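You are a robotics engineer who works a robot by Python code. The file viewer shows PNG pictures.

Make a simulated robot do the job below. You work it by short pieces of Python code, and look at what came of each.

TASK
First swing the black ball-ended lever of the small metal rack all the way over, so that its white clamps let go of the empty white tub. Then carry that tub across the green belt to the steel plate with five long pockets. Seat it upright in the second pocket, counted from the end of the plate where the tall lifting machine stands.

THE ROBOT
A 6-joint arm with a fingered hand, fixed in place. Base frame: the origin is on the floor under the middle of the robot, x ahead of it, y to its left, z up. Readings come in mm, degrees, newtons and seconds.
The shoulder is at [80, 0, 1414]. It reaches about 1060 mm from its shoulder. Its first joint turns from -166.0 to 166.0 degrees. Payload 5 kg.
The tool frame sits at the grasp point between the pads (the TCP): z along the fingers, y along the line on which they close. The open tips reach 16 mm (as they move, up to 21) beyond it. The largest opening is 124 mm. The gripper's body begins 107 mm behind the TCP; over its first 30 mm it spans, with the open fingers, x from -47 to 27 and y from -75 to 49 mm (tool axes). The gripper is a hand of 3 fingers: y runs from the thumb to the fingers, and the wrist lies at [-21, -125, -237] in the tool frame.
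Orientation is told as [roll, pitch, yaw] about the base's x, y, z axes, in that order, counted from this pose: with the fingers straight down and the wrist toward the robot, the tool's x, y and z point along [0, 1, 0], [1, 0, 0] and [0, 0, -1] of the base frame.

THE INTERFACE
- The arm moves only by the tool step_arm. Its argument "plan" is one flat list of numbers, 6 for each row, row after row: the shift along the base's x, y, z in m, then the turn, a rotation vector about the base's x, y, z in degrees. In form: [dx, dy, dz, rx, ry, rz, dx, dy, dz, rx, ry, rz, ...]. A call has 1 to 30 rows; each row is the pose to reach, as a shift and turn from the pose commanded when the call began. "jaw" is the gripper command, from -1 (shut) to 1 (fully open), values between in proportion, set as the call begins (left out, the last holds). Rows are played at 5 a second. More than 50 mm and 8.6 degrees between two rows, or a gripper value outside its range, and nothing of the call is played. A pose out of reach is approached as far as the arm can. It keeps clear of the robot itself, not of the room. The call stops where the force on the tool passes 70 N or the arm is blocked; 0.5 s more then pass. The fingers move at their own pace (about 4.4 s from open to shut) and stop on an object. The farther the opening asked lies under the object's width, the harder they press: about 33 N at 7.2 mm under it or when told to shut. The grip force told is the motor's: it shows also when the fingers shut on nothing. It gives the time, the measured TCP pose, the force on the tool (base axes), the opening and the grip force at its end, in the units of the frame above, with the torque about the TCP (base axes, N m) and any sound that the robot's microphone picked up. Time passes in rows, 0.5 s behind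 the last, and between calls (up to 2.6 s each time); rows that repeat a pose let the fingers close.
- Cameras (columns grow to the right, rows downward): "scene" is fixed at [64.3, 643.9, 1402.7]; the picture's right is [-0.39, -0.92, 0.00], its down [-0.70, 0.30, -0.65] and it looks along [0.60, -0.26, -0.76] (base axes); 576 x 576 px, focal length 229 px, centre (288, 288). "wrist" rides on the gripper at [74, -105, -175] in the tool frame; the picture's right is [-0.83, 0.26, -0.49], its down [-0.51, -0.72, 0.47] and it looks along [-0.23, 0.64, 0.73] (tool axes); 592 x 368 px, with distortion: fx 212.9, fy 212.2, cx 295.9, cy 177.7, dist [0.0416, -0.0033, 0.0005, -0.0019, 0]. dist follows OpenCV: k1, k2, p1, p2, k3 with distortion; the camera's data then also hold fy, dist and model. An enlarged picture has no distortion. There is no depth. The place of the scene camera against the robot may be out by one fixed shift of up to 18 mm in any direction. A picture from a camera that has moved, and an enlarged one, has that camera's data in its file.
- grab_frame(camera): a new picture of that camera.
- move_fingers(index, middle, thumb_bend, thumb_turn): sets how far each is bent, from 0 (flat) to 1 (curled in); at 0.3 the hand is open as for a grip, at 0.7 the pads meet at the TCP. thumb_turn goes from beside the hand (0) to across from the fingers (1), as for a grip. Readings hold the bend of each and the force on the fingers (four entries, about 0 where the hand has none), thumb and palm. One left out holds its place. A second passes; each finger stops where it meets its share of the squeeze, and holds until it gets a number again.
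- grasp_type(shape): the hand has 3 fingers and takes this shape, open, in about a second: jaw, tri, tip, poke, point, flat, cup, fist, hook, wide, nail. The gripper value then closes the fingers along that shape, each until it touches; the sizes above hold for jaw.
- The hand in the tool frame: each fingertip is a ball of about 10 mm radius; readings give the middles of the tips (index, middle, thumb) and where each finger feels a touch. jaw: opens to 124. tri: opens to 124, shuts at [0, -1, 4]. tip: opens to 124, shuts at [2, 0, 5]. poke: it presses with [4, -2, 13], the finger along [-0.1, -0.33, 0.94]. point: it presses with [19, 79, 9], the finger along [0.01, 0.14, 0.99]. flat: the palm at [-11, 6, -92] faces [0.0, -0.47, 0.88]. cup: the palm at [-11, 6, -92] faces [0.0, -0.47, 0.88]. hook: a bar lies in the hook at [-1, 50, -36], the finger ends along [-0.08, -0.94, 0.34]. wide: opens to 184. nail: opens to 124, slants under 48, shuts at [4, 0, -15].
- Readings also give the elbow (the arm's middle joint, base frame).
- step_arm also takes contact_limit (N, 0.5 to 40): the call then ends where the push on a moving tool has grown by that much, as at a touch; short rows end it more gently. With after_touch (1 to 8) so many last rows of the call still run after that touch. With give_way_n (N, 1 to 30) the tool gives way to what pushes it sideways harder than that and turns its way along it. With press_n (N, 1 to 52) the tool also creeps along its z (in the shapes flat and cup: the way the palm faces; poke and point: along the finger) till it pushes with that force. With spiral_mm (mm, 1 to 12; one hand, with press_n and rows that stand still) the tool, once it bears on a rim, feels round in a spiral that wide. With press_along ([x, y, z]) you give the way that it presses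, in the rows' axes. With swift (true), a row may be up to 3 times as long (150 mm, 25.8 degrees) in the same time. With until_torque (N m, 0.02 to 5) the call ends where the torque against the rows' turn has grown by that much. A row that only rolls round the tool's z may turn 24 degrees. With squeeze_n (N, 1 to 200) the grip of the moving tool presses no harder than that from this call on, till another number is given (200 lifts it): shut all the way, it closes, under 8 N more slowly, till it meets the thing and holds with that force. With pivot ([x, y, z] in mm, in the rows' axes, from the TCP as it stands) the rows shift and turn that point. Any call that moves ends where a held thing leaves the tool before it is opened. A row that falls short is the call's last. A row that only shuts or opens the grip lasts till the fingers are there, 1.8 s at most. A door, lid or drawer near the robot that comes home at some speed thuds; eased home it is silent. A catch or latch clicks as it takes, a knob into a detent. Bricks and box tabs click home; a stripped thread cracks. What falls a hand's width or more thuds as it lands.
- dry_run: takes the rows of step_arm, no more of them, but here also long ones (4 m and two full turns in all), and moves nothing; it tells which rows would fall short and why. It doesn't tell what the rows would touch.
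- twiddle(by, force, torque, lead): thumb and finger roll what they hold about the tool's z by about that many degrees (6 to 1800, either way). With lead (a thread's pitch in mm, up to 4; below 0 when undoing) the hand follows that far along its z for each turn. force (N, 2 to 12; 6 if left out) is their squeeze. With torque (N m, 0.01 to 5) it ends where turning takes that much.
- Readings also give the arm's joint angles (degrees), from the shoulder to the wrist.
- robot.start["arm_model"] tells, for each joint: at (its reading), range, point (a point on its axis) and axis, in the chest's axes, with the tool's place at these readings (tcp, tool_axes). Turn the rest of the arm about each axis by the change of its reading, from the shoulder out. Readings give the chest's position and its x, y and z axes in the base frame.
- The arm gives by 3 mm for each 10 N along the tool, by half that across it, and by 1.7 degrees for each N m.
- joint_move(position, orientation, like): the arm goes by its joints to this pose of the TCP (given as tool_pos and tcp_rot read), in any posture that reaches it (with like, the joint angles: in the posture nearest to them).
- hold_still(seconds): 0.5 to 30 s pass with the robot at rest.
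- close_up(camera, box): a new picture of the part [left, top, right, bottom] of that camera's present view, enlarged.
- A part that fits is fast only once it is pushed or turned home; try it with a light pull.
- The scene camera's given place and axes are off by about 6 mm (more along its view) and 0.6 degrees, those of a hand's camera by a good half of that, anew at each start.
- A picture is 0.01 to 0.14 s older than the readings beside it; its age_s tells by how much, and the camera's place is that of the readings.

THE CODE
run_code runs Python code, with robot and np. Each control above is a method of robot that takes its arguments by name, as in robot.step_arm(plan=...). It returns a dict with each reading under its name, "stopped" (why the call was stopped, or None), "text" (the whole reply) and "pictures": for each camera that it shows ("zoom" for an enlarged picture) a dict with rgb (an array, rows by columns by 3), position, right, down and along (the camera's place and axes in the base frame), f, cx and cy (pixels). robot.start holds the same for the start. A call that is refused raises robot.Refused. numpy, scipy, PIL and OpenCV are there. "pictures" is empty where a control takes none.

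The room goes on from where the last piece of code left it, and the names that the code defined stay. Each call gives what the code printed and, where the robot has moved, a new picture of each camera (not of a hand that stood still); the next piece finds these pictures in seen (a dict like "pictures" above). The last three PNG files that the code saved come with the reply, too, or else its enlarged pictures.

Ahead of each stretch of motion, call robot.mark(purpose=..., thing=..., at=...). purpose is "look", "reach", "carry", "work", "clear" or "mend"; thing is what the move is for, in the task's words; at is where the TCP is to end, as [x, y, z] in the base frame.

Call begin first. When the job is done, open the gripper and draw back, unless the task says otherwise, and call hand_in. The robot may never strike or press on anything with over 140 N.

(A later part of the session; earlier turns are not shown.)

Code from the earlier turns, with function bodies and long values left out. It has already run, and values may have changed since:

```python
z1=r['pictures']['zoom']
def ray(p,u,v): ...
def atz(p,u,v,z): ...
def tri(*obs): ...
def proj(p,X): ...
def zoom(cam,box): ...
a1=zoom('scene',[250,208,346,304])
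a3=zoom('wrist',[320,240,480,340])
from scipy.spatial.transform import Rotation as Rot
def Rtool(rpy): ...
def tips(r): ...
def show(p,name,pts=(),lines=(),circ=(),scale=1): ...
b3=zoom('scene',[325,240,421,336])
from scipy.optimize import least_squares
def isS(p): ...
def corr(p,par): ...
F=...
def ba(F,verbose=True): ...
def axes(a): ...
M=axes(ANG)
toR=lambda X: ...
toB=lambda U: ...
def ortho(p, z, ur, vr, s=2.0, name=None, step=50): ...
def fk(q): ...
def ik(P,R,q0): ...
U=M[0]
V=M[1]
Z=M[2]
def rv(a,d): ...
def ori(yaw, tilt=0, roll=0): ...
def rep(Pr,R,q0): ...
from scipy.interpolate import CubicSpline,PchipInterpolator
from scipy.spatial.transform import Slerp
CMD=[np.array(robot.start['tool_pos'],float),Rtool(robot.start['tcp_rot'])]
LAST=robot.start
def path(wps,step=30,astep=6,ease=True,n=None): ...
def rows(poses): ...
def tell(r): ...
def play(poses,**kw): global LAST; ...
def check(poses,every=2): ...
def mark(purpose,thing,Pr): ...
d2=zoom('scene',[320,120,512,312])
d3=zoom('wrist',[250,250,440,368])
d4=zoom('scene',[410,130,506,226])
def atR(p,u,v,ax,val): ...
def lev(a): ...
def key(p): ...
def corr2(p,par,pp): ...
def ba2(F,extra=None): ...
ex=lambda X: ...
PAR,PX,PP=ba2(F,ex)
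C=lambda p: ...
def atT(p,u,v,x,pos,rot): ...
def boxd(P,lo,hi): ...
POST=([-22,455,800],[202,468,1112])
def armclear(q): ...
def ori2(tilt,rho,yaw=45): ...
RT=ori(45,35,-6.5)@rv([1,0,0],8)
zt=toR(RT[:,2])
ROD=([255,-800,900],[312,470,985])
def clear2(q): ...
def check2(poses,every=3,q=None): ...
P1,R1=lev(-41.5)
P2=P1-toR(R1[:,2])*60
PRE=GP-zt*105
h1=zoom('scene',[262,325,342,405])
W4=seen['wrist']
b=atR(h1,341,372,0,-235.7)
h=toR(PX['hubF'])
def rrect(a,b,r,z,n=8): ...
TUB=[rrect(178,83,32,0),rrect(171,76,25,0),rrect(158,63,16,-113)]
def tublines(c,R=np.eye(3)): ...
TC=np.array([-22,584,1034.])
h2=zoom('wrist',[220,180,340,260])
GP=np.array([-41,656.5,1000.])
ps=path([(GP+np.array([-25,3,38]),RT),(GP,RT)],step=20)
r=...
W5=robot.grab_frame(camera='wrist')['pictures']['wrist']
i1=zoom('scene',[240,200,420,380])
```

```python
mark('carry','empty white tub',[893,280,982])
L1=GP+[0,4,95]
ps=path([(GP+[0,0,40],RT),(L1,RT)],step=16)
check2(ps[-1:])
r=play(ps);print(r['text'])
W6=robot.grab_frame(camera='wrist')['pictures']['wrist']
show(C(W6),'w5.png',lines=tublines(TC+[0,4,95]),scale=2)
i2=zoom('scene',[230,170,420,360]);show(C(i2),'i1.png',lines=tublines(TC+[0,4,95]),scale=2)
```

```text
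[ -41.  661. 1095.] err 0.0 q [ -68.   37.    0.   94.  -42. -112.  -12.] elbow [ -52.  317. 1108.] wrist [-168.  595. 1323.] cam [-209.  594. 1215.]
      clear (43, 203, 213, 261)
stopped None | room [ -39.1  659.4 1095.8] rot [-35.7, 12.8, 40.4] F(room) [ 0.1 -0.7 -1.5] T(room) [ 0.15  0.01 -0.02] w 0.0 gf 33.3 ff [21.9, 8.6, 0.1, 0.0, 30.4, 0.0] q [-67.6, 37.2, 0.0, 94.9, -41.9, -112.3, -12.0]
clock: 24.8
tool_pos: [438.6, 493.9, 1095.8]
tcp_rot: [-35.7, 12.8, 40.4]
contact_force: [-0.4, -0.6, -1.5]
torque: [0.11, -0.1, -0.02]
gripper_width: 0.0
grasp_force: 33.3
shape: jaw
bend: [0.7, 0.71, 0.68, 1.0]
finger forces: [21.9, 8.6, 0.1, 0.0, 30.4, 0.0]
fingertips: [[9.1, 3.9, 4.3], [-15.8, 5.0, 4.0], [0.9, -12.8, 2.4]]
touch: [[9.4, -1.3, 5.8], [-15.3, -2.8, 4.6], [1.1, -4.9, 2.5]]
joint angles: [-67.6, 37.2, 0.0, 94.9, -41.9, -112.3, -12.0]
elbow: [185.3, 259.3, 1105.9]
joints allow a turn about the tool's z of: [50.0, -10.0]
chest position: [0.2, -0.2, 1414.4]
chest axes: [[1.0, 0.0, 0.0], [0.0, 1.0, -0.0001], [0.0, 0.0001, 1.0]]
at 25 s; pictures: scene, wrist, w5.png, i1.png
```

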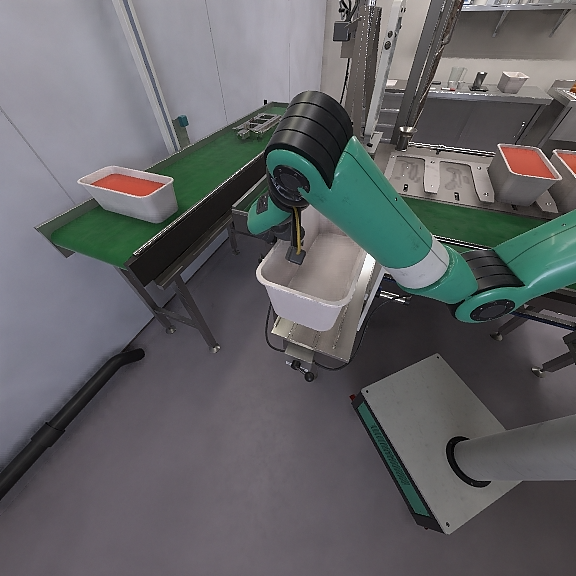

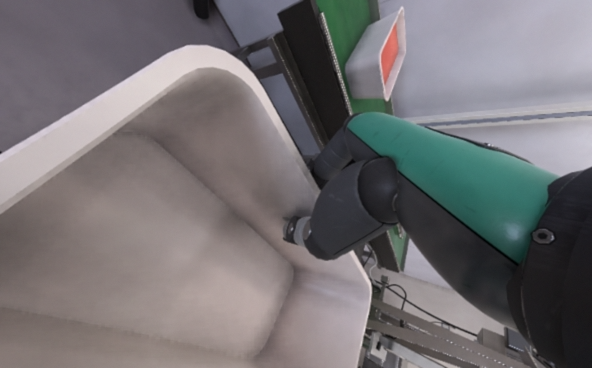

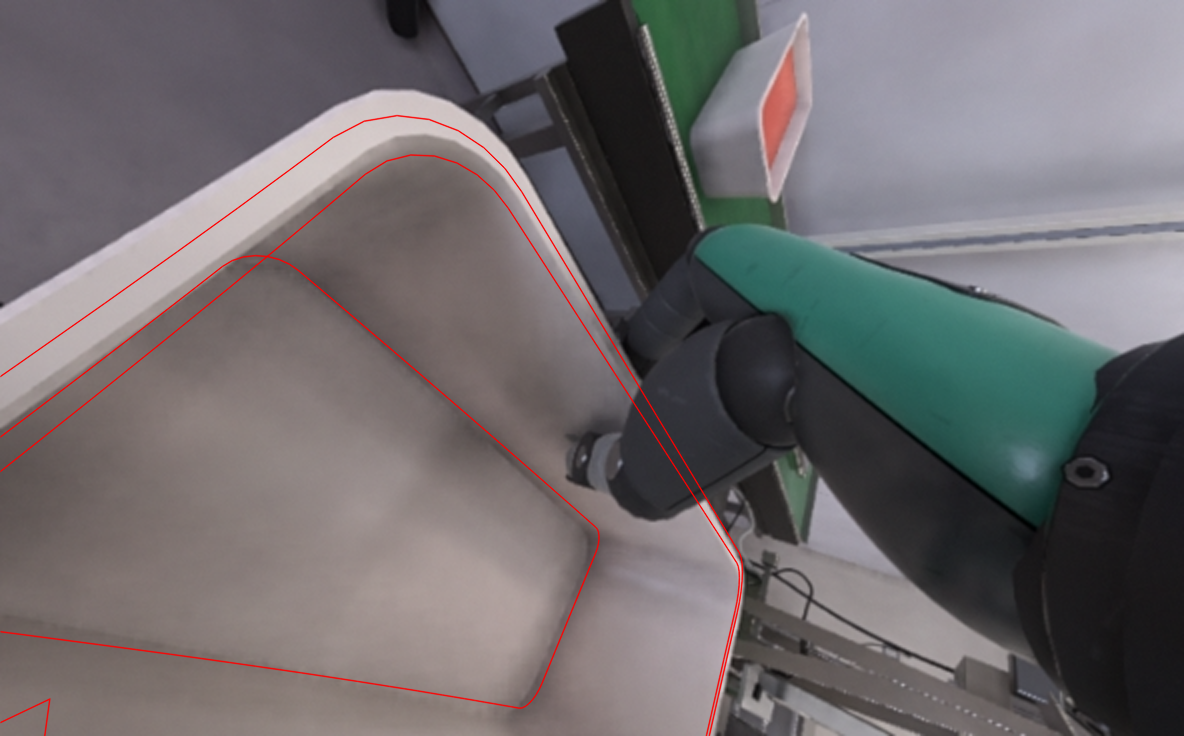

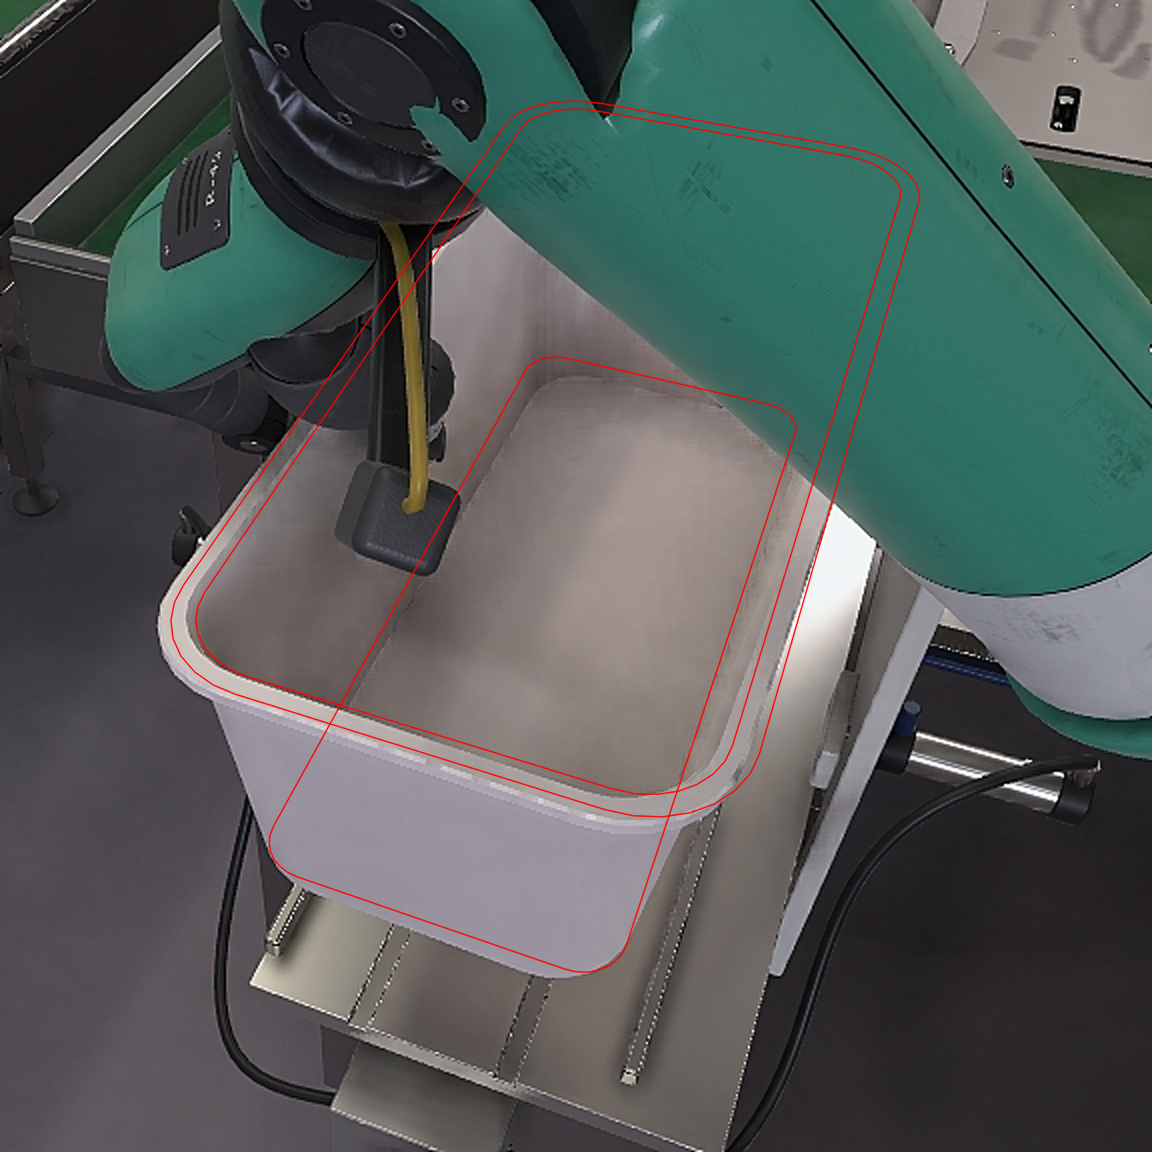

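```python
from scipy.spatial import cKDTree
from scipy.ndimage import map_coordinates,gaussian_filter
def dense(L,d=0.5):
    out=[]
    for i in range(len(L)-1):
        m=max(1,int(np.linalg.norm(L[i+1]-L[i])/d));out+=list(np.linspace(L[i],L[i+1],m,endpoint=False))
    return np.array(out)
def segd(Q,pts):
    A=Q[:-1];B=Q[1:];D=B-A;out=[]
    for x in pts:
        t=np.clip(((x-A)*D).sum(1)/((D*D).sum(1)+1e-9),0,1);E=x-(A+t[:,None]*D);d=np.linalg.norm(E,axis=1);i=np.nanargmin(d)
        out.append(d[i]*np.sign(D[i,0]*E[i,1]-D[i,1]*E[i,0]))
    return np.array(out)
def fittub(obs,c0,R0_=np.eye(3)):
    def res(x):
        Ls=tublines(c0+x[:3],Rot.from_rotvec(np.radians(x[3:])).as_matrix()@R0_);r=[]
        for p,k,pts,s in obs:
            q=C(p);Q=proj(q,Ls[k]);Q[(Ls[k]-q['position'])@q['along']<25]=np.nan
            r+=list(segd(Q,np.array(pts,float))/s)
        return np.r_[r,x[:3]/20,x[3:]/8]
    s=least_squares(res,np.zeros(6),loss='soft_l1');print('fit',s.x.round(2),'res',s.fun.round(1))
    return c0+s.x[:3],Rot.from_rotvec(np.radians(s.x[3:])).as_matrix()@R0_
H=lambda L:[(x/2,y/2) for x,y in L]
c,Rt=fittub([(W6,0,H([(5,303),(200,188),(395,90),(520,160),(590,275),(630,360),(742,590),(715,720)]),1),
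 (W6,1,H([(5,390),(200,245)]),1.5),(W6,2,H([(400,385),(500,470),(565,610),(300,665),(100,632)]),3),
 (i2,0,H([(250,490),(190,566),(158,635),(300,727),(580,815),(760,730),(820,545)]),1),(i2,1,H([(300,705),(580,793)]),1.5),(i2,2,H([(400,622),(500,445),(660,388),(755,560),(700,730)]),3)],TC+[0,4,95])
Rm=M@Rtool(LAST['tcp_rot']);pm=toR(LAST['tool_pos'])
TIN=(Rm.T@(c-pm),Rm.T@Rt);print(TIN[0])
def tubpose(p,R): Rr=M@R;return p+Rr@TIN[0],Rr@TIN[1]
def hand_for(c,Rt=np.eye(3)): Rr=Rt@TIN[1].T;return np.array(c)-Rr@TIN[0],M.T@Rr
HULL=np.concatenate([rrect(178-16*t,83-17*t,32-12*t,-117*t) for t in np.linspace(0,1,5)])
MACH=([680,570,880],[1200,900,2000]);RED=([730,-800,890],[1095,80,1020]);BRK=([-20,680,880],[50,790,982])
def scan(ps,every=2):
    q=LAST['joint angles']
    for i,(p,R) in enumerate(ps):
        q,e=ik(toB(p),R,q);c,Rt=tubpose(p,R);Hh=HULL@Rt.T+c
        if i%every==0 or i==len(ps)-1: print(i,p.round(0),'e%.0f'%e,q.round(0),'arm',clear2(q),'tub',[round(boxd(Hh,*b).min()) for b in (POST,MACH,RED,ROD,BRK)],'zmin',Hh[:,2].min().round())
PK=np.array([912,207,1017.])
pa,Ra=hand_for(PK+[-22,0,62]);print(pa,Rot.from_matrix(Ra@RT.T).as_rotvec(degrees=True)@M.T)
wps=[([95,680,1160],rv(U,4)@rv(V,-3)@RT),([280,680,1170],rv(Z,-5)@rv(U,3)@rv(V,-2)@RT),([440,590,1155],rv(Z,-18)@Ra),([610,390,1120],rv(Z,-14)@Ra),([770,295,1078],rv(Z,-2)@Ra),(pa,Ra)]
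ps=path(wps,step=46,n=30);print(len(ps),max(np.linalg.norm(ps[i+1][0]-ps[i][0]) for i in range(len(ps)-1)));scan(ps,1)
print(robot.dry_run(plan=rows(ps))['text'])
print([atR(d2,x/2,y/2,2,900) for x,y in [(262,378),(283,372),(225,385),(488,184)]])
```

```text
fit [-5.17 -1.48  1.87 -0.09 -0.14 -1.28] res [-0.1 -1.6 -1.3  3.5  5.1  1.6  0.1  0.4  2.3  4.5 -3.7 -3.  -0.9 -2.1 -2.1 -2.6 -1.1  0.4  0.9 -1.7  0.2 -0.   0.7 -0.6 -1.9 -1.4 -1.1 -0.9  0.2 -0.3 -0.1
  0.1 -0.  -0.  -0.2]
[-25.09404779 -77.65736016  -4.52295106]
[ 876.35687825  279.62948619 1044.0764138 ] [0.31914677 0.21763759 1.35729583]
30 49.99740398985874
0 [ -38.  661. 1097.] e0 [ -67.   37.    0.   95.  -42. -112.  -12.] arm (42, 203, 212, 260) tub [38, 527, 738, 139, 42] zmin 1014.0
1 [ -29.  663. 1103.] e0 [ -67.   37.    0.   95.  -42. -112.  -13.] arm (39, 204, 209, 258) tub [40, 519, 734, 134, 46] zmin 1020.0
2 [ -15.  666. 1113.] e0 [ -65.   38.    0.   96.  -42. -112.  -15.] arm (33, 206, 204, 253) tub [44, 504, 725, 127, 53] zmin 1028.0
3 [   6.  670. 1126.] e0 [ -64.   38.    0.   98.  -42. -112.  -17.] arm (27, 211, 199, 247) tub [51, 483, 714, 120, 63] zmin 1038.0
4 [  34.  675. 1141.] e0 [ -61.   39.    0.   99.  -42. -112.  -20.] arm (21, 217, 193, 238) tub [57, 456, 698, 116, 76] zmin 1050.0
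5 [  68.  679. 1155.] e0 [ -58.   39.    0.  101.  -41. -111.  -23.] arm (17, 225, 186, 225) tub [64, 423, 678, 116, 86] zmin 1059.0
6 [ 110.  680. 1161.] e0 [ -54.   39.    0.  103.  -40. -109.  -26.] arm (16, 229, 178, 206) tub [67, 382, 650, 118, 90] zmin 1064.0
7 [ 157.  680. 1165.] e0 [ -49.   39.    0.  103.  -38. -109.  -28.] arm (15, 234, 181, 186) tub [68, 335, 618, 119, 93] zmin 1069.0
8 [ 205.  680. 1168.] e0 [ -44.   40.    0.  102.  -35. -108.  -30.] arm (16, 238, 186, 166) tub [71, 287, 587, 119, 97] zmin 1073.0
9 [ 253.  680. 1170.] e0 [ -39.   41.    0.  101.  -33. -107.  -32.] arm (18, 241, 191, 149) tub [75, 240, 558, 120, 114] zmin 1075.0
10 [ 298.  678. 1170.] e0 [ -35.   42.    0.   99.  -31. -105.  -33.] arm (20, 243, 196, 136) tub [79, 197, 531, 120, 141] zmin 1077.0
11 [ 341.  662. 1167.] e0 [ -31.   42.    0.   98.  -30. -106.  -33.] arm (24, 240, 192, 121) tub [75, 155, 493, 112, 173] zmin 1078.0
12 [ 383.  635. 1163.] e0 [ -26.   41.    0.   99.  -28. -106.  -34.] arm (27, 235, 180, 105) tub [63, 116, 446, 101, 210] zmin 1076.0
13 [ 422.  605. 1157.] e0 [ -22.   40.    0.  100.  -27. -107.  -35.] arm (33, 234, 169, 90) tub [61, 84, 398, 92, 248] zmin 1074.0
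14 [ 457.  575. 1153.] e0 [ -17.   39.    0.  102.  -25. -107.  -38.] arm (46, 237, 164, 77) tub [75, 69, 355, 86, 285] zmin 1071.0
15 [ 488.  541. 1147.] e0 [ -12.   37.    0.  105.  -22. -106.  -41.] arm (68, 240, 161, 62) tub [101, 75, 311, 80, 324] zmin 1065.0
16 [ 517.  503. 1142.] e0 [  -7.   35.    0.  108.  -18. -106.  -45.] arm (96, 248, 167, 48) tub [133, 100, 265, 80, 364] zmin 1060.0
17 [ 545.  463. 1135.] e0 [  -2.   33.    0.  110.  -14. -105.  -49.] arm (127, 262, 183, 37) tub [170, 129, 220, 89, 406] zmin 1053.0
18 [ 574.  426. 1128.] e0 [   4.   32.    0.  111.  -10. -104.  -52.] arm (160, 283, 208, 29) tub [208, 156, 177, 107, 449] zmin 1046.0
19 [ 606.  393. 1121.] e0 [   9.   32.    0.  110.   -6. -103.  -56.] arm (187, 310, 240, 27) tub [246, 179, 142, 132, 493] zmin 1039.0
20 [ 642.  365. 1112.] e0 [  14.   32.    0.  108.   -1. -100.  -61.] arm (209, 344, 281, 29) tub [288, 198, 118, 167, 540] zmin 1030.0
21 [ 681.  337. 1103.] e0 [ 20.  33.   0. 104.   4. -97. -67.] arm (232, 383, 328, 34) tub [334, 220, 97, 207, 590] zmin 1021.0
22 [ 721.  313. 1092.] e0 [ 25.  35.   0.  97.   9. -94. -73.] arm (253, 425, 376, 44) tub [382, 242, 78, 252, 639] zmin 1010.0
23 [ 761.  297. 1081.] e0 [ 28.  38.   0.  90.  13. -90. -78.] arm (270, 464, 421, 60) tub [428, 258, 68, 294, 682] zmin 999.0
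24 [ 795.  290. 1071.] e0 [ 30.  41.   0.  82.  15. -86. -82.] arm (282, 496, 455, 79) tub [463, 267, 63, 329, 715] zmin 989.0
25 [ 823.  284. 1062.] e0 [ 31.  44.   0.  74.  16. -82. -84.] arm (292, 523, 483, 100) tub [493, 273, 57, 357, 741] zmin 979.0
26 [ 846.  281. 1054.] e0 [ 32.  47.   0.  68.  17. -79. -86.] arm (302, 543, 504, 120) tub [516, 277, 54, 380, 761] zmin 972.0
27 [ 863.  280. 1049.] e0 [ 32.  50.   0.  62.  18. -76. -88.] arm (309, 558, 520, 136) tub [532, 279, 52, 396, 775] zmin 966.0
28 [ 873.  280. 1045.] e0 [ 32.  51.   0.  59.  18. -74. -89.] arm (314, 567, 529, 148) tub [542, 280, 52, 406, 784] zmin 963.0
29 [ 876.  280. 1044.] e0 [ 33.  52.   0.  57.  18. -73. -89.] arm (316, 570, 532, 152) tub [545, 280, 53, 409, 786] zmin 962.0
every row is in reach
fingertips at the last pose, as now bent (base frame): [[818.0, -418.0, 1036.0], [833.0, -431.0, 1051.0], [810.0, -432.0, 1045.0]]
[array([719. , 601.4, 900. ]), array([735.1, 587.9, 900. ]), array([696.8, 626. , 900. ]), array([1203.4,  472.8,  900. ])]
at 25 s; pictures: scene, wrist
```

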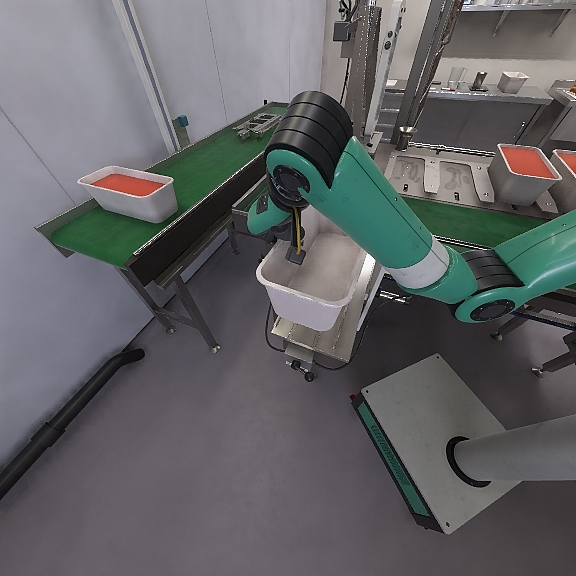

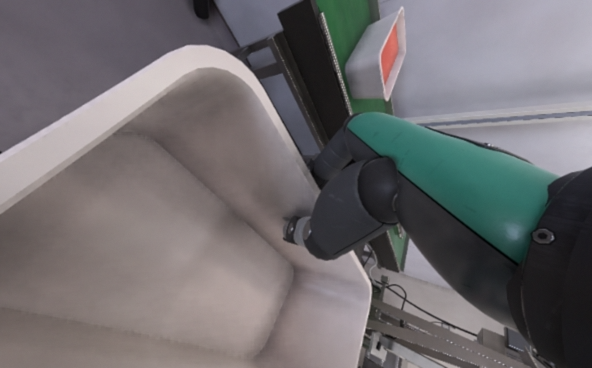

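```python
wps=[([50,678,1180],rv(U,8)@rv(V,-4)@RT),([160,682,1200],rv(U,9)@rv(V,-4)@RT),([290,676,1200],rv(Z,-5)@rv(U,7)@rv(V,-3)@RT),([435,585,1175],rv(Z,-18)@rv(U,2)@Ra),([610,390,1140],rv(Z,-14)@Ra),([770,295,1085],rv(Z,-2)@Ra),(pa,Ra)]
ps=path(wps,step=42);print(len(ps),max(np.linalg.norm(ps[i+1][0]-ps[i][0]) for i in range(len(ps)-1)));scan(ps,2)
```

```text
35 44.21208064636107
0 [ -39.  661. 1097.] e0 [ -68.   37.    0.   95.  -42. -112.  -12.] arm (43, 203, 213, 261) tub [38, 529, 739, 141, 43] zmin 1015.0
2 [ -27.  665. 1116.] e0 [ -67.   38.    0.   96.  -43. -112.  -14.] arm (41, 209, 212, 260) tub [42, 516, 734, 137, 56] zmin 1029.0
4 [   2.  672. 1149.] e0 [ -65.   39.    0.   99.  -44. -112.  -18.] arm (36, 221, 210, 255) tub [55, 489, 721, 135, 84] zmin 1053.0
6 [  50.  678. 1180.] e0 [ -61.   39.    0.  103.  -45. -109.  -22.] arm (28, 232, 199, 239) tub [71, 442, 694, 138, 111] zmin 1071.0
8 [ 128.  682. 1198.] e0 [ -53.   40.    0.  107.  -41. -108.  -28.] arm (24, 246, 191, 204) tub [79, 365, 646, 145, 121] zmin 1087.0
10 [ 212.  681. 1200.] e0 [ -44.   40.    0.  106.  -35. -107.  -31.] arm (23, 250, 197, 167) tub [81, 281, 592, 143, 125] zmin 1091.0
12 [ 293.  676. 1200.] e0 [ -36.   42.    0.  103.  -31. -105.  -34.] arm (26, 253, 204, 138) tub [83, 202, 539, 140, 158] zmin 1096.0
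14 [ 366.  642. 1191.] e0 [ -28.   42.    0.  103.  -29. -107.  -34.] arm (32, 245, 195, 113) tub [68, 132, 467, 122, 208] zmin 1095.0
16 [ 432.  588. 1176.] e0 [ -20.   41.    0.  104.  -27. -108.  -36.] arm (42, 241, 176, 87) tub [62, 84, 383, 104, 267] zmin 1088.0
18 [ 489.  530. 1165.] e0 [ -11.   38.    0.  108.  -21. -108.  -42.] arm (77, 248, 170, 62) tub [105, 85, 305, 95, 333] zmin 1080.0
20 [ 541.  464. 1156.] e0 [  -2.   35.    0.  112.  -15. -108.  -49.] arm (128, 271, 193, 43) tub [169, 130, 225, 102, 406] zmin 1072.0
22 [ 595.  403. 1144.] e0 [   7.   34.    0.  112.   -8. -106.  -55.] arm (176, 311, 239, 36) tub [236, 173, 156, 133, 482] zmin 1061.0
24 [ 658.  353. 1126.] e0 [  17.   34.    0.  107.    1. -101.  -63.] arm (217, 367, 306, 38) tub [309, 207, 111, 188, 563] zmin 1044.0
26 [ 727.  310. 1101.] e0 [ 25.  37.   0.  97.  10. -94. -73.] arm (255, 433, 386, 50) tub [390, 244, 79, 259, 647] zmin 1019.0
28 [ 790.  291. 1078.] e0 [ 29.  41.   0.  83.  15. -87. -81.] arm (280, 493, 452, 79) tub [458, 266, 64, 325, 711] zmin 996.0
30 [ 837.  282. 1060.] e0 [ 31.  46.   0.  71.  17. -80. -85.] arm (298, 536, 496, 112) tub [506, 276, 55, 371, 753] zmin 977.0
32 [ 866.  280. 1048.] e0 [ 32.  50.   0.  61.  18. -75. -88.] arm (311, 562, 523, 140) tub [535, 279, 52, 400, 778] zmin 966.0
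34 [ 876.  280. 1044.] e0 [ 33.  52.   0.  57.  18. -73. -89.] arm (316, 570, 532, 152) tub [545, 280, 53, 409, 786] zmin 962.0
at 25 s; pictures: none, as the robot has not moved
```

```python
wps=[([50,660,1175],rv(U,8)@rv(V,-3)@RT),([160,658,1190],rv(U,9)@rv(V,-3)@RT),([290,655,1190],rv(Z,-5)@rv(U,8)@rv(V,-3)@RT),([435,580,1170],rv(Z,-18)@rv(U,3)@Ra),([610,390,1140],rv(Z,-14)@Ra),([770,295,1085],rv(Z,-2)@Ra),(pa,Ra)]
ps=path(wps,step=42,n=30);print(len(ps),max(np.linalg.norm(ps[i+1][0]-ps[i][0]) for i in range(len(ps)-1)));scan(ps,2)
```

```text
30 49.894011997712134
0 [ -39.  660. 1098.] e0 [ -68.   37.    0.   95.  -42. -112.  -12.] arm (43, 203, 213, 260) tub [37, 528, 739, 140, 44] zmin 1015.0
2 [ -21.  660. 1123.] e0 [ -66.   38.    0.   98.  -43. -113.  -15.] arm (40, 206, 208, 257) tub [40, 510, 727, 132, 63] zmin 1034.0
4 [  21.  660. 1161.] e0 [ -63.   38.    0.  104.  -45. -112.  -20.] arm (34, 215, 198, 245) tub [47, 470, 701, 126, 97] zmin 1062.0
6 [  95.  659. 1184.] e0 [ -56.   37.    0.  110.  -42. -111.  -26.] arm (25, 222, 177, 211) tub [54, 397, 650, 122, 114] zmin 1077.0
8 [ 191.  657. 1190.] e0 [ -46.   37.    0.  112.  -36. -108.  -31.] arm (23, 226, 174, 165) tub [56, 301, 585, 122, 119] zmin 1082.0
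10 [ 286.  655. 1190.] e0 [ -36.   38.    0.  109.  -31. -106.  -34.] arm (24, 229, 181, 129) tub [61, 208, 524, 120, 149] zmin 1083.0
12 [ 374.  623. 1181.] e0 [ -27.   39.    0.  106.  -28. -107.  -35.] arm (32, 229, 177, 100) tub [52, 125, 446, 106, 213] zmin 1084.0
14 [ 451.  567. 1168.] e0 [ -17.   39.    0.  106.  -25. -107.  -37.] arm (50, 236, 165, 74) tub [71, 80, 355, 94, 287] zmin 1079.0
16 [ 515.  497. 1158.] e0 [  -7.   36.    0.  110.  -18. -107.  -45.] arm (101, 254, 175, 49) tub [134, 107, 265, 91, 367] zmin 1072.0
18 [ 575.  422. 1147.] e0 [   4.   34.    0.  112.  -10. -106.  -53.] arm (162, 294, 220, 36) tub [213, 159, 177, 119, 455] zmin 1064.0
20 [ 645.  363. 1130.] e0 [  15.   34.    0.  108.   -1. -102.  -61.] arm (209, 355, 292, 38) tub [294, 200, 120, 176, 547] zmin 1048.0
22 [ 724.  312. 1102.] e0 [ 25.  36.   0.  97.  10. -95. -73.] arm (254, 430, 382, 49) tub [386, 242, 80, 255, 643] zmin 1020.0
24 [ 796.  289. 1075.] e0 [ 30.  42.   0.  82.  15. -86. -82.] arm (282, 498, 457, 82) tub [464, 267, 62, 331, 716] zmin 993.0
26 [ 847.  281. 1056.] e0 [ 32.  47.   0.  68.  17. -79. -86.] arm (302, 544, 505, 121) tub [516, 277, 54, 380, 761] zmin 974.0
28 [ 873.  280. 1045.] e0 [ 32.  51.   0.  59.  18. -74. -89.] arm (314, 567, 529, 148) tub [542, 280, 52, 406, 784] zmin 963.0
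29 [ 876.  280. 1044.] e0 [ 33.  52.   0.  57.  18. -73. -89.] arm (316, 570, 532, 152) tub [545, 280, 53, 409, 786] zmin 962.0
at 25 s; pictures: none, as the robot has not moved
```

```python
def path(wps,step=30,astep=6,n=None,a=0.23):
    P=[toR(CMD[0])]+[np.array(w[0],float) for w in wps];Rs=[CMD[1]]+[w[1] for w in wps]
    d=[max(np.linalg.norm(P[i+1]-P[i])/step,np.degrees(Rot.from_matrix(Rs[i+1]@Rs[i].T).magnitude())/astep,1e-3) for i in range(len(wps))]
    s=np.r_[0,np.cumsum(d)];n=n or max(2,int(np.ceil(s[-1]/(1-a))))
    t=np.arange(1,n+1)/n
    vm=1/(1-a);t=np.where(t<a,vm*t*t/(2*a),np.where(t>1-a,1-vm*(1-t)**2/(2*a),vm*(t-a/2)))
    ss=np.clip(t*s[-1],0,s[-1]);f=PchipInterpolator(s,np.array(P));sl=Slerp(s,Rot.from_matrix(Rs))
    return [(f(x),sl(x).as_matrix()) for x in ss]
pa,Ra=hand_for(PK+[-40,0,58])
wps=[([50,670,1182],rv(U,8)@rv(V,-3)@RT),([160,674,1204],rv(U,9)@rv(V,-3)@RT),([290,668,1202],rv(Z,-5)@rv(U,8)@rv(V,-3)@RT),([435,582,1175],rv(Z,-18)@rv(U,3)@Ra),([610,390,1140],rv(Z,-14)@Ra),([760,295,1085],rv(Z,-2)@Ra),(pa,Ra)]
ps=path(wps,step=42,n=30,a=0.19);ms=max(np.linalg.norm(ps[i+1][0]-ps[i][0]) for i in range(len(ps)-1));print(ms);scan(ps,3)
t=robot.dry_run(plan=rows(ps))['text'];print(t)
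if ms<49.5 and 'every row' in t:
    mark('carry','empty white tub',hand_for(PK)[0])
    r=play(ps)
    j1=zoom('scene',[400,105,520,225]);c,Rt=tubpose(toR(r['tool_pos']),Rtool(r['tcp_rot']));show(C(j1),'j1.png',lines=tublines(c,Rt),scale=2)
```

```text
47.948337010161445
0 [ -39.  661. 1099.] e0 [ -68.   37.    0.   95.  -42. -112.  -12.] arm (43, 203, 213, 261) tub [38, 528, 739, 140, 44] zmin 1016.0
3 [   1.  666. 1149.] e0 [ -65.   39.    0.  100.  -44. -113.  -18.] arm (37, 217, 208, 254) tub [49, 489, 718, 132, 85] zmin 1054.0
6 [ 108.  673. 1198.] e0 [ -55.   39.    0.  108.  -41. -110.  -27.] arm (26, 241, 192, 211) tub [70, 383, 653, 140, 126] zmin 1090.0
9 [ 245.  671. 1203.] e0 [ -40.   40.    0.  108.  -33. -107.  -33.] arm (25, 248, 197, 151) tub [74, 248, 564, 140, 138] zmin 1096.0
12 [ 370.  633. 1190.] e0 [ -27.   41.    0.  105.  -29. -107.  -35.] arm (33, 240, 189, 107) tub [61, 129, 458, 118, 213] zmin 1093.0
15 [ 473.  546. 1168.] e0 [ -14.   38.    0.  108.  -23. -108.  -40.] arm (65, 243, 167, 66) tub [90, 79, 327, 95, 314] zmin 1080.0
18 [ 560.  440. 1152.] e0 [   1.   34.    0.  112.  -12. -107.  -51.] arm (149, 284, 207, 39) tub [194, 147, 198, 111, 433] zmin 1067.0
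21 [ 658.  351. 1125.] e0 [  17.   34.    0.  107.    2. -101.  -64.] arm (218, 367, 307, 38) tub [310, 209, 110, 188, 564] zmin 1043.0
24 [ 769.  293. 1081.] e0 [ 29.  39.   0.  88.  14. -90. -80.] arm (274, 474, 433, 65) tub [438, 264, 66, 304, 693] zmin 999.0
27 [ 844.  280. 1047.] e0 [ 32.  46.   0.  68.  17. -78. -87.] arm (301, 540, 502, 114) tub [514, 279, 52, 377, 759] zmin 965.0
29 [ 858.  280. 1040.] e0 [ 32.  48.   0.  63.  18. -76. -88.] arm (307, 553, 516, 128) tub [528, 280, 52, 391, 771] zmin 958.0
every row is in reach
fingertips at the last pose, as now bent (base frame): [[805.0, -406.0, 1032.0], [821.0, -418.0, 1047.0], [797.0, -420.0, 1041.0]]
stopped None | room [ 859.8  277.8 1042. ] rot [-35.5, 13.0, 41.7] F(room) [-0.4 -0.7 -1.3] T(room) [0.15 0.02 0.  ] w 0.0 gf 32.6 ff [22.3, 8.2, 0.0, 0.0, 30.3, 0.1] q [32.2, 49.1, 0.0, 62.6, 17.6, -75.9, -88.4]
at 31 s; pictures: scene, wrist, j1.png
```

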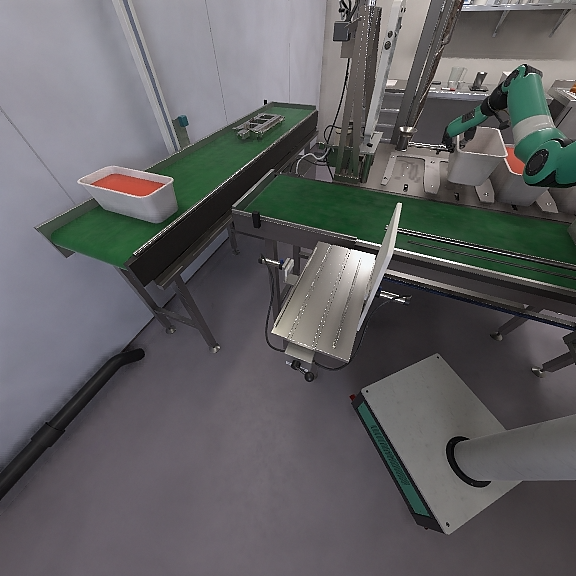

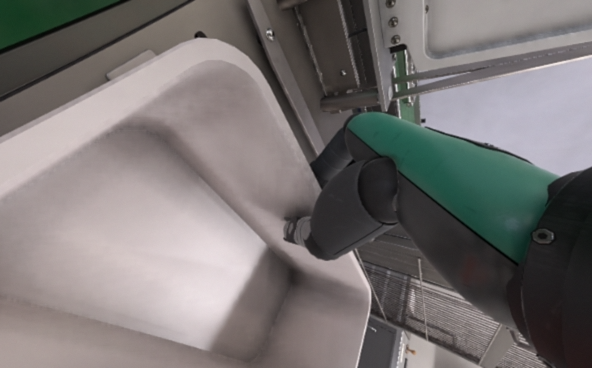

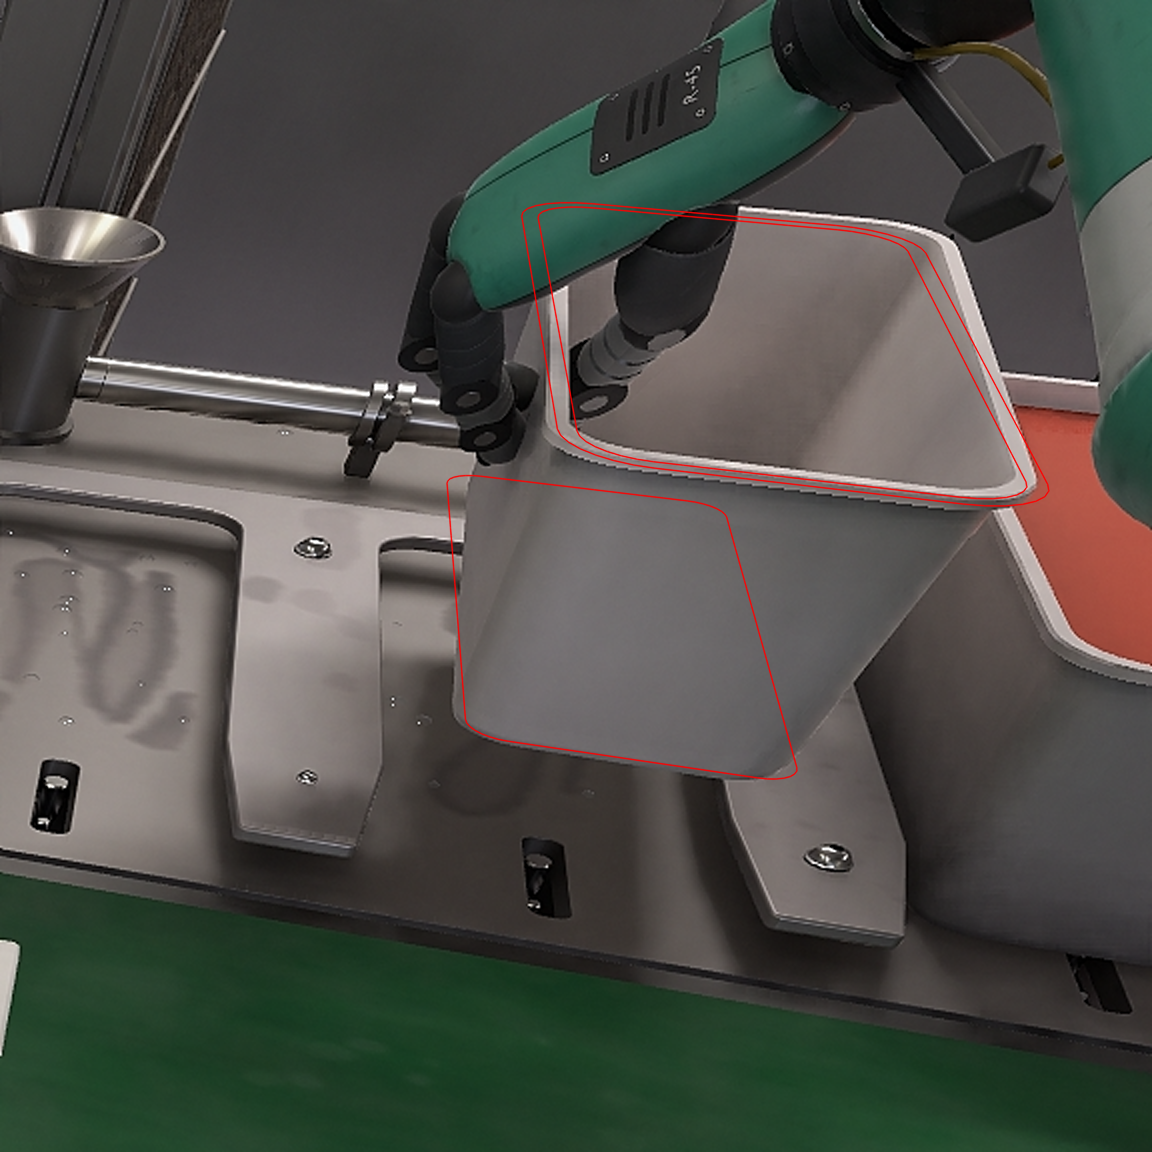

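```python
W7=seen['wrist']
k1=zoom('wrist',[90,0,300,130]);show(k1,'k1.png',scale=2)
k2=zoom('wrist',[270,230,420,368]);show(k2,'k2.png',scale=2)
show(C(W7),'w7.png',lines=tublines(c,Rt),scale=2)
```

```text
at 31 s; pictures: k1.png, k2.png, w7.png
```

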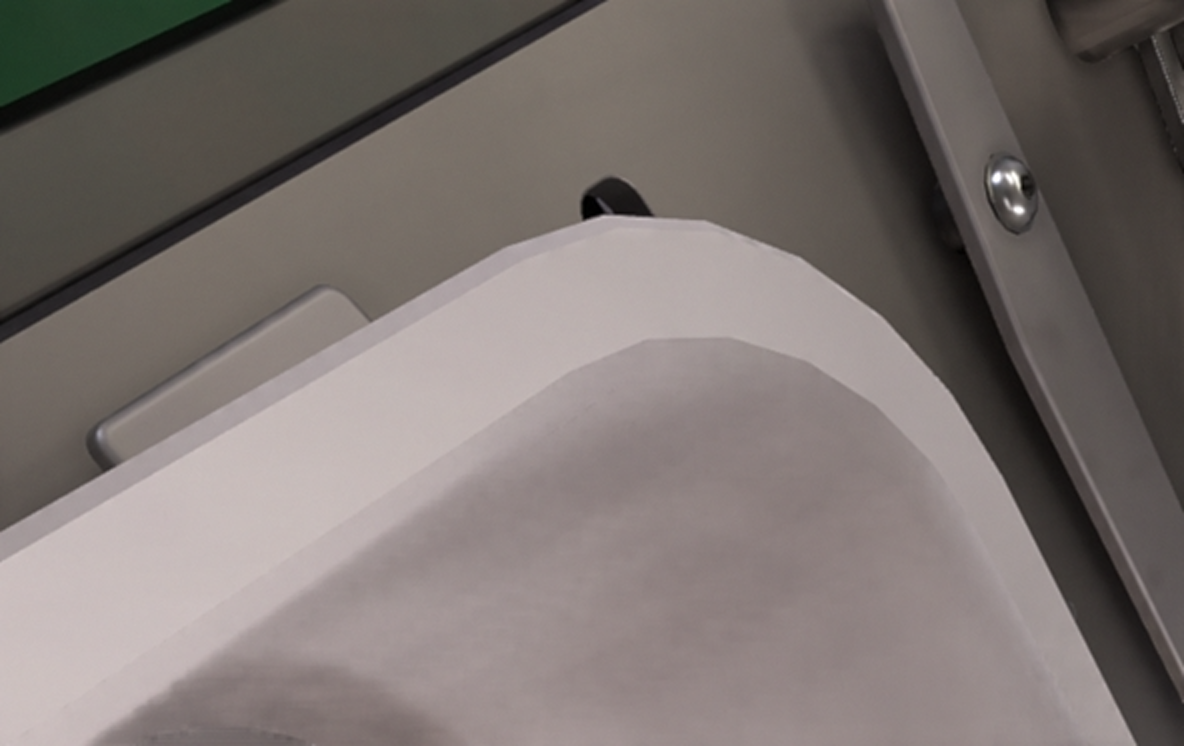

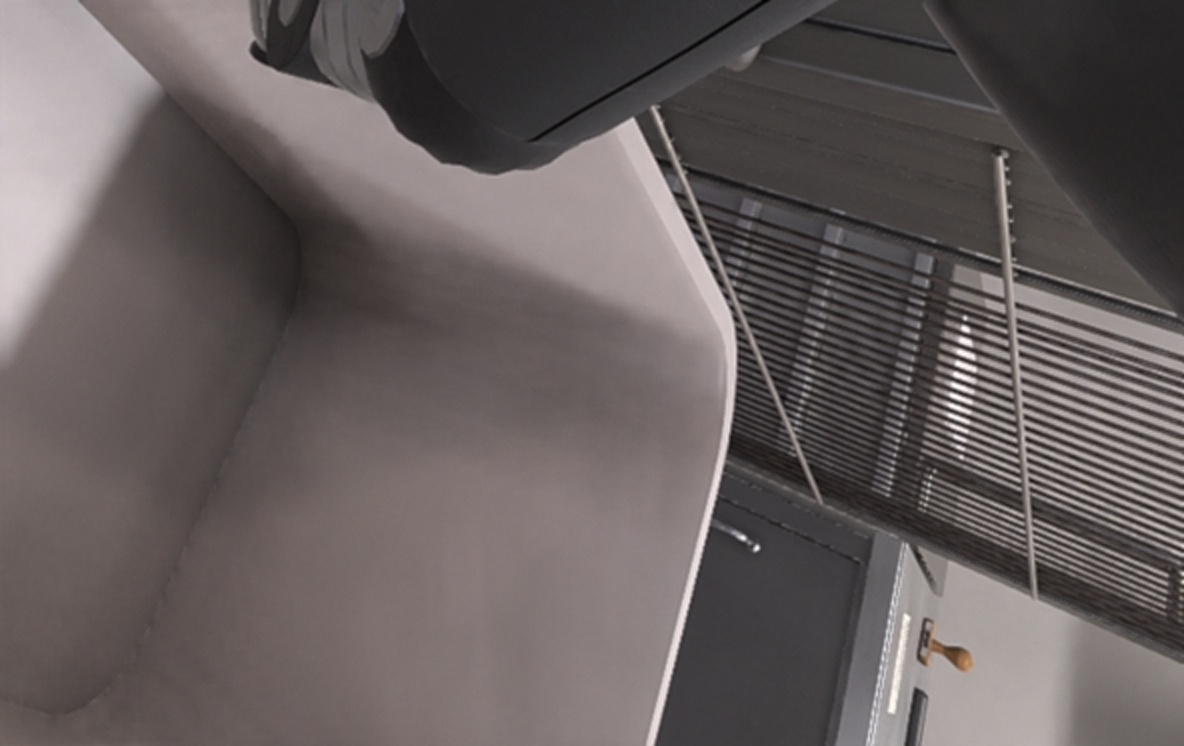

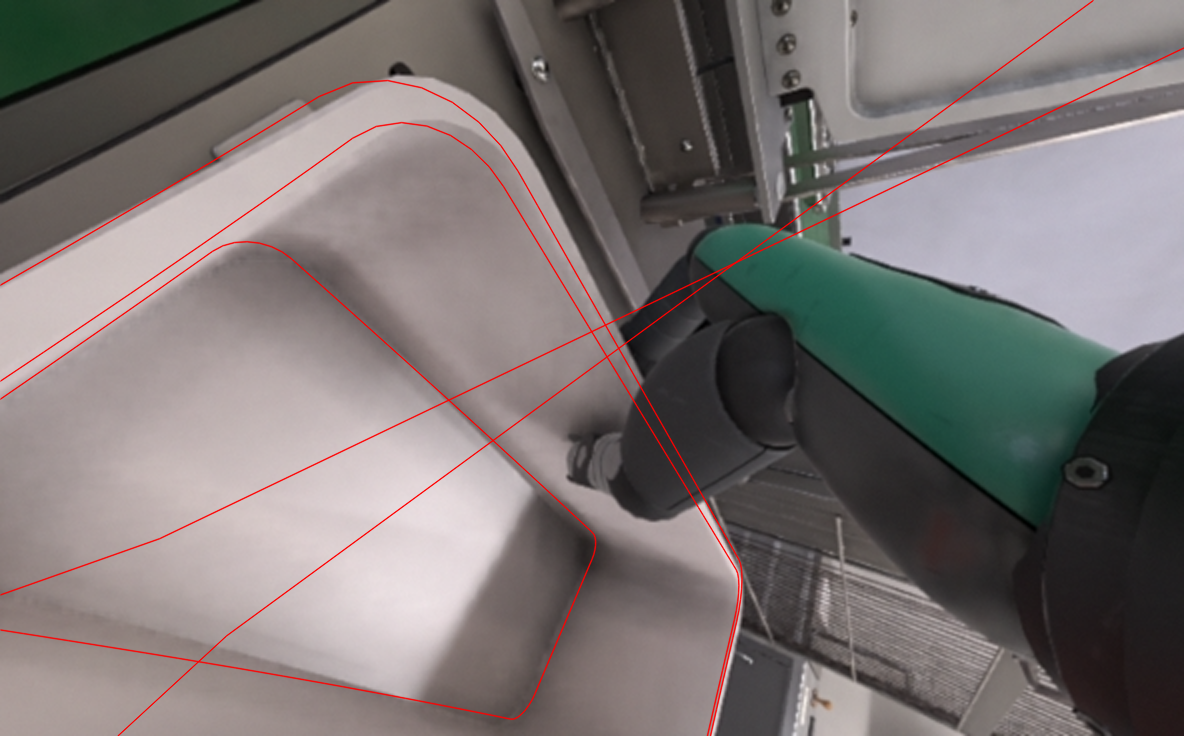

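```python
F['scr1']=([(d2,393/2,352/2,1),(k1,1010/2,194/2,1.5)],{})
F['t2L']=([(j1,237/2,831/2,1),(k1,330/2,287/2,2)],{})
F['t2R']=([(j1,354/2,845/2,1),(k1,100/2,432/2,2)],{})
ex2=lambda X:ex(X)+[(X['t2L'][2]-X['t2R'][2])/.3,(X['scr1'][2]-X['t2R'][2]-.5)/.7]
PAR,PX,PP=ba2(F,ex2)
zc=PX['t2L'][2]
print('pocket left',[atR(d2,x/2,y/2,2,zc) for x,y in [(718,260),(719,388)]],'right',[atR(d2,x/2,y/2,2,zc) for x,y in [(906,285),(936,420)]],'end',[atR(d2,x/2,y/2,2,zc) for x,y in [(750,246),(870,261)]])
print('wrist tine1 edge',[atR(k1,x/2,y/2,2,zc) for x,y in [(1033,372),(1180,672)]])
def mk(sh): return [rrect(sh[0],sh[1],sh[2],0),rrect(sh[0]-sh[3],sh[1]-sh[3],sh[2]-sh[3],0),rrect(sh[4],sh[5],sh[6],-sh[7])]
SH0=np.array([178,83,32,7,158,63,18,113.])
obsA=[(a1,0,[(370,100),(241,318),(104,552),(470,72),(575,95),(420,68)],1),(a1,1,[(470,81),(570,103),(300,245),(160,490)],1.5),(a1,2,[(500,306),(350,385),(280,530),(420,290)],2),
 (z1,0,[(260,120),(400,175),(520,205),(147,30)],1.5),(z1,1,[(260,99),(400,148),(520,184),(170,25)],1),(b3,0,[(262,70),(200,280),(140,480)],1),(b3,2,[(100,122),(140,280),(90,450)],2),
 (a3,0,[(170,68),(0,183),(255,100),(398,370)],1),(h2,0,H([(0,62),(330,357),(625,622)]),1),(h2,1,H([(0,137),(300,405),(570,648)]),1.5),(d3,0,H([(543,240),(481,740),(720,92),(960,380),(1030,560),(1043,740)]),1)]
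obsB=[(k1,0,H([(0,560),(250,420),(500,273),(710,223),(800,258),(880,316),(945,385),(1003,475),(1136,745)]),1.5),(k1,1,H([(250,580),(570,372),(650,340),(730,338),(808,362),(875,405),(930,462)]),1.5),
 (k2,0,H([(640,125),(690,225),(730,310),(737,355),(728,450),(700,570),(660,740)]),1),(k2,2,H([(85,10),(170,95),(280,205),(301,255),(250,410),(165,590),(100,695),(10,700)]),2),
 (j1,0,H([(745,206),(860,217),(945,235),(985,320),(1036,465),(700,471),(900,497),(549,330),(547,400)]),0.8),(j1,1,H([(569,300),(570,390),(700,462),(900,487),(1000,405),(955,280)]),0.8)]
def resid(obs,Ls):
    r=[]
    for p,k,pts,s in obs:
        q=C(p);D=Ls[k]-q['position'];Q=proj(q,Ls[k]);Q[D@q['along']<0.35*np.linalg.norm(D,axis=1)]=np.nan
        r+=list(segd(Q,np.array(pts,float))/s)
    return r
place=lambda T,c,w:[toB(L@Rot.from_rotvec(np.radians(w)).as_matrix().T+c) for L in T]
cB=c.copy()
def res(x):
    T=mk(SH0+x[12:])
    return np.r_[resid(obsA,place(T,TC+x[:3],x[3:6])),resid(obsB,place(T,cB+x[6:9],x[9:12])),x[12:]/5]
s=least_squares(res,np.zeros(20),loss='soft_l1',diff_step=None);SH=SH0+s.x[12:]
print('rack',(TC+s.x[:3]).round(1),s.x[3:6].round(2),'now',(cB+s.x[6:9]).round(1),s.x[9:12].round(2),'shape',SH.round(1));print(s.fun.round(1))
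TUB=mk(SH);c=cB+s.x[6:9];Rt=Rot.from_rotvec(np.radians(s.x[9:12])).as_matrix()
show(C(j1),'j1.png',lines=tublines(c,Rt),scale=2)
ortho(d4,zc,(651,1150),(51,360),2.2,'o2.png')
```

```text
par [ 6.38 10.81  6.5   0.7  -0.01  0.78 -0.85  1.3   0.76  0.07  0.02 -0.06]
sd [2.31 1.42 1.87 0.13 0.16 0.09 0.97 1.   1.68 0.14 0.14 0.15]
thumb [ -88.3  693.  1114.6] [ 0.2 -0.1 -0.1 -0.4 -0.3  0.  -0.1]
index [   6.9  800.2 1113.6] [-0.1  0.  -0.1  0.1  0.  -0.2  0.1]
middle [  25.4  784.  1112.2] [-0.4  0.4  0.3 -0.1  0.3]
blue [ 15.4 714.9 973.9] [ 0.2 -0.2 -0.2 -0. ]
hose [ 14.8 780.9 972.6] [-0.3  0.2  0.2  0.1]
f1 [  18.8 1232.4    5.2] [ 0.5  0.3  0.  -0.9 -0.1 -0.2  0.1]
f2 [  18.2 1598.3    4.9] [ 0.2  0.3  0.2 -0.3  0.3 -0.2 -0. ]
f3 [ 898.3 1599.2    5. ] [ 0.1 -0.1 -0.3 -0.  -0. ]
k1 [-120.1 1200.   895.4] [-0.3  0.   0.1  0.4]
k2 [-120.1 1200.   789.2] [-0.2  0.   0.3  0.1]
k3 [ -79.9 1171.4  763.1] [ 0.1  0.1 -0.1 -0.2]
k4 [-120.5 1223.7  895.4] [-0.1 -0.5 -0.3  0.4]
ball [-235.5  627.8  902.5] [ 0.3  0.   0.2 -0.2 -0.1 -0.2]
bxL [-194.8  619.2  878. ] [ 0.1 -0.  -0.  -0.1]
bxR [-195.1  551.2  878. ] [-0.7 -0.1  0.1  0.4 -0.2 -0.1]
lbTL [-196.7  615.   834.1] [ 0.3  0.  -0.2 -0.4  0.3  0.4 -0.1 -0.3]
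lbTR [-196.8  555.1  834.1] [-0.3 -0.4 -0.4  0.3  0.4  0.1 -0.5 -0.2]
lbBR [-196.6  555.3  820.1] [ 0.1  0.5  0.1 -0.3  0.3  0.1  0.1  0.4]
hubF [-211.1  585.2  855.7] [-0.   0.1  0.3  0.3 -0.2 -0.3]
rf [302.7 898.    5.1] [ 0.1 -0.4 -0.4  0.1  0.2  0.3  0. ]
shelf [-175.5  473.2  918.5] [ 0.3 -0.1 -0.  -0.1]
rail [-160.5  509.3  929.3] [-0.2  0.1  0.1  0.1]
rod [297.4 465.2 958.9] [-0.2  0.6  0.3 -0.1]
rf2 [ 95.1 583.3   5.1] [-0.  -0.7 -0.8 -0.2  0. ]
scr1 [750.  513.2 919.8] [-0.3  0.6 -0.1  0.2]
t2L [692.9 341.  918.8] [ 1.1 -1.2  0.4 -0.7]
t2R [693.3 294.6 919. ] [-0.9  0.7 -0.3  0.6]
pocket left [array([1029.3,  280.1,  918.8]), array([781.1, 281.4, 918.8])] right [array([1029.9,  138.3,  918.8]), array([784.2, 138.7, 918.8])] end [array([1070.5,  254.5,  918.8]), array([1072.2,  161.9,  918.8])]
wrist tine1 edge [array([786.1, 491.4, 918.8]), array([885.9, 491.5, 918.8])]
rack [ -25.6  582.8 1038.2] [-0.37 -0.57  0.05] now [ 869.7  204.4 1080. ] [-0.25 -0.54 -2.95] shape [174.1  82.3  31.    6.7 153.3  61.1  23.5 117.4]
[-1.1  0.1  0.1 -0.1 -0.9 -0.1 -0.3 -0.8  0.6  0.4 -0.8  1.4  1.  -0.   1.4  5.5  0.   1.  -0.2  0.8 -2.2 -1.9  1.5 -0.4 -3.2  1.5 -1.7  0.4  2.7  0.3  2.1
  0.5 -1.6 -1.3 -1.6  3.6  0.3 -3.1 -0.1 -0.6  2.8  0.1  1.1  0.1 -0.8 -1.6 -0.5  3.2  2.2  1.1  0.7  0.5 -0.2  2.8  1.8 -0.5 -1.1 -1.  -0.6 -0.2  0.8  0.8
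 -0.3 -1.6 -1.5 -0.8  0.9 -0.2  0.2  0.6 -0.4  0.1 -0.2 -0.2 -1.9 -0.   0.4  0.3  0.5  3.   3.4  3.2  0.5  0.6 -0.9 -2.2  1.7  0.9  4.4  0.5 -0.8 -0.1 -0.2
 -0.1 -0.9 -0.4  1.1  0.9]
at 31 s; pictures: j1.png, o2.png
```

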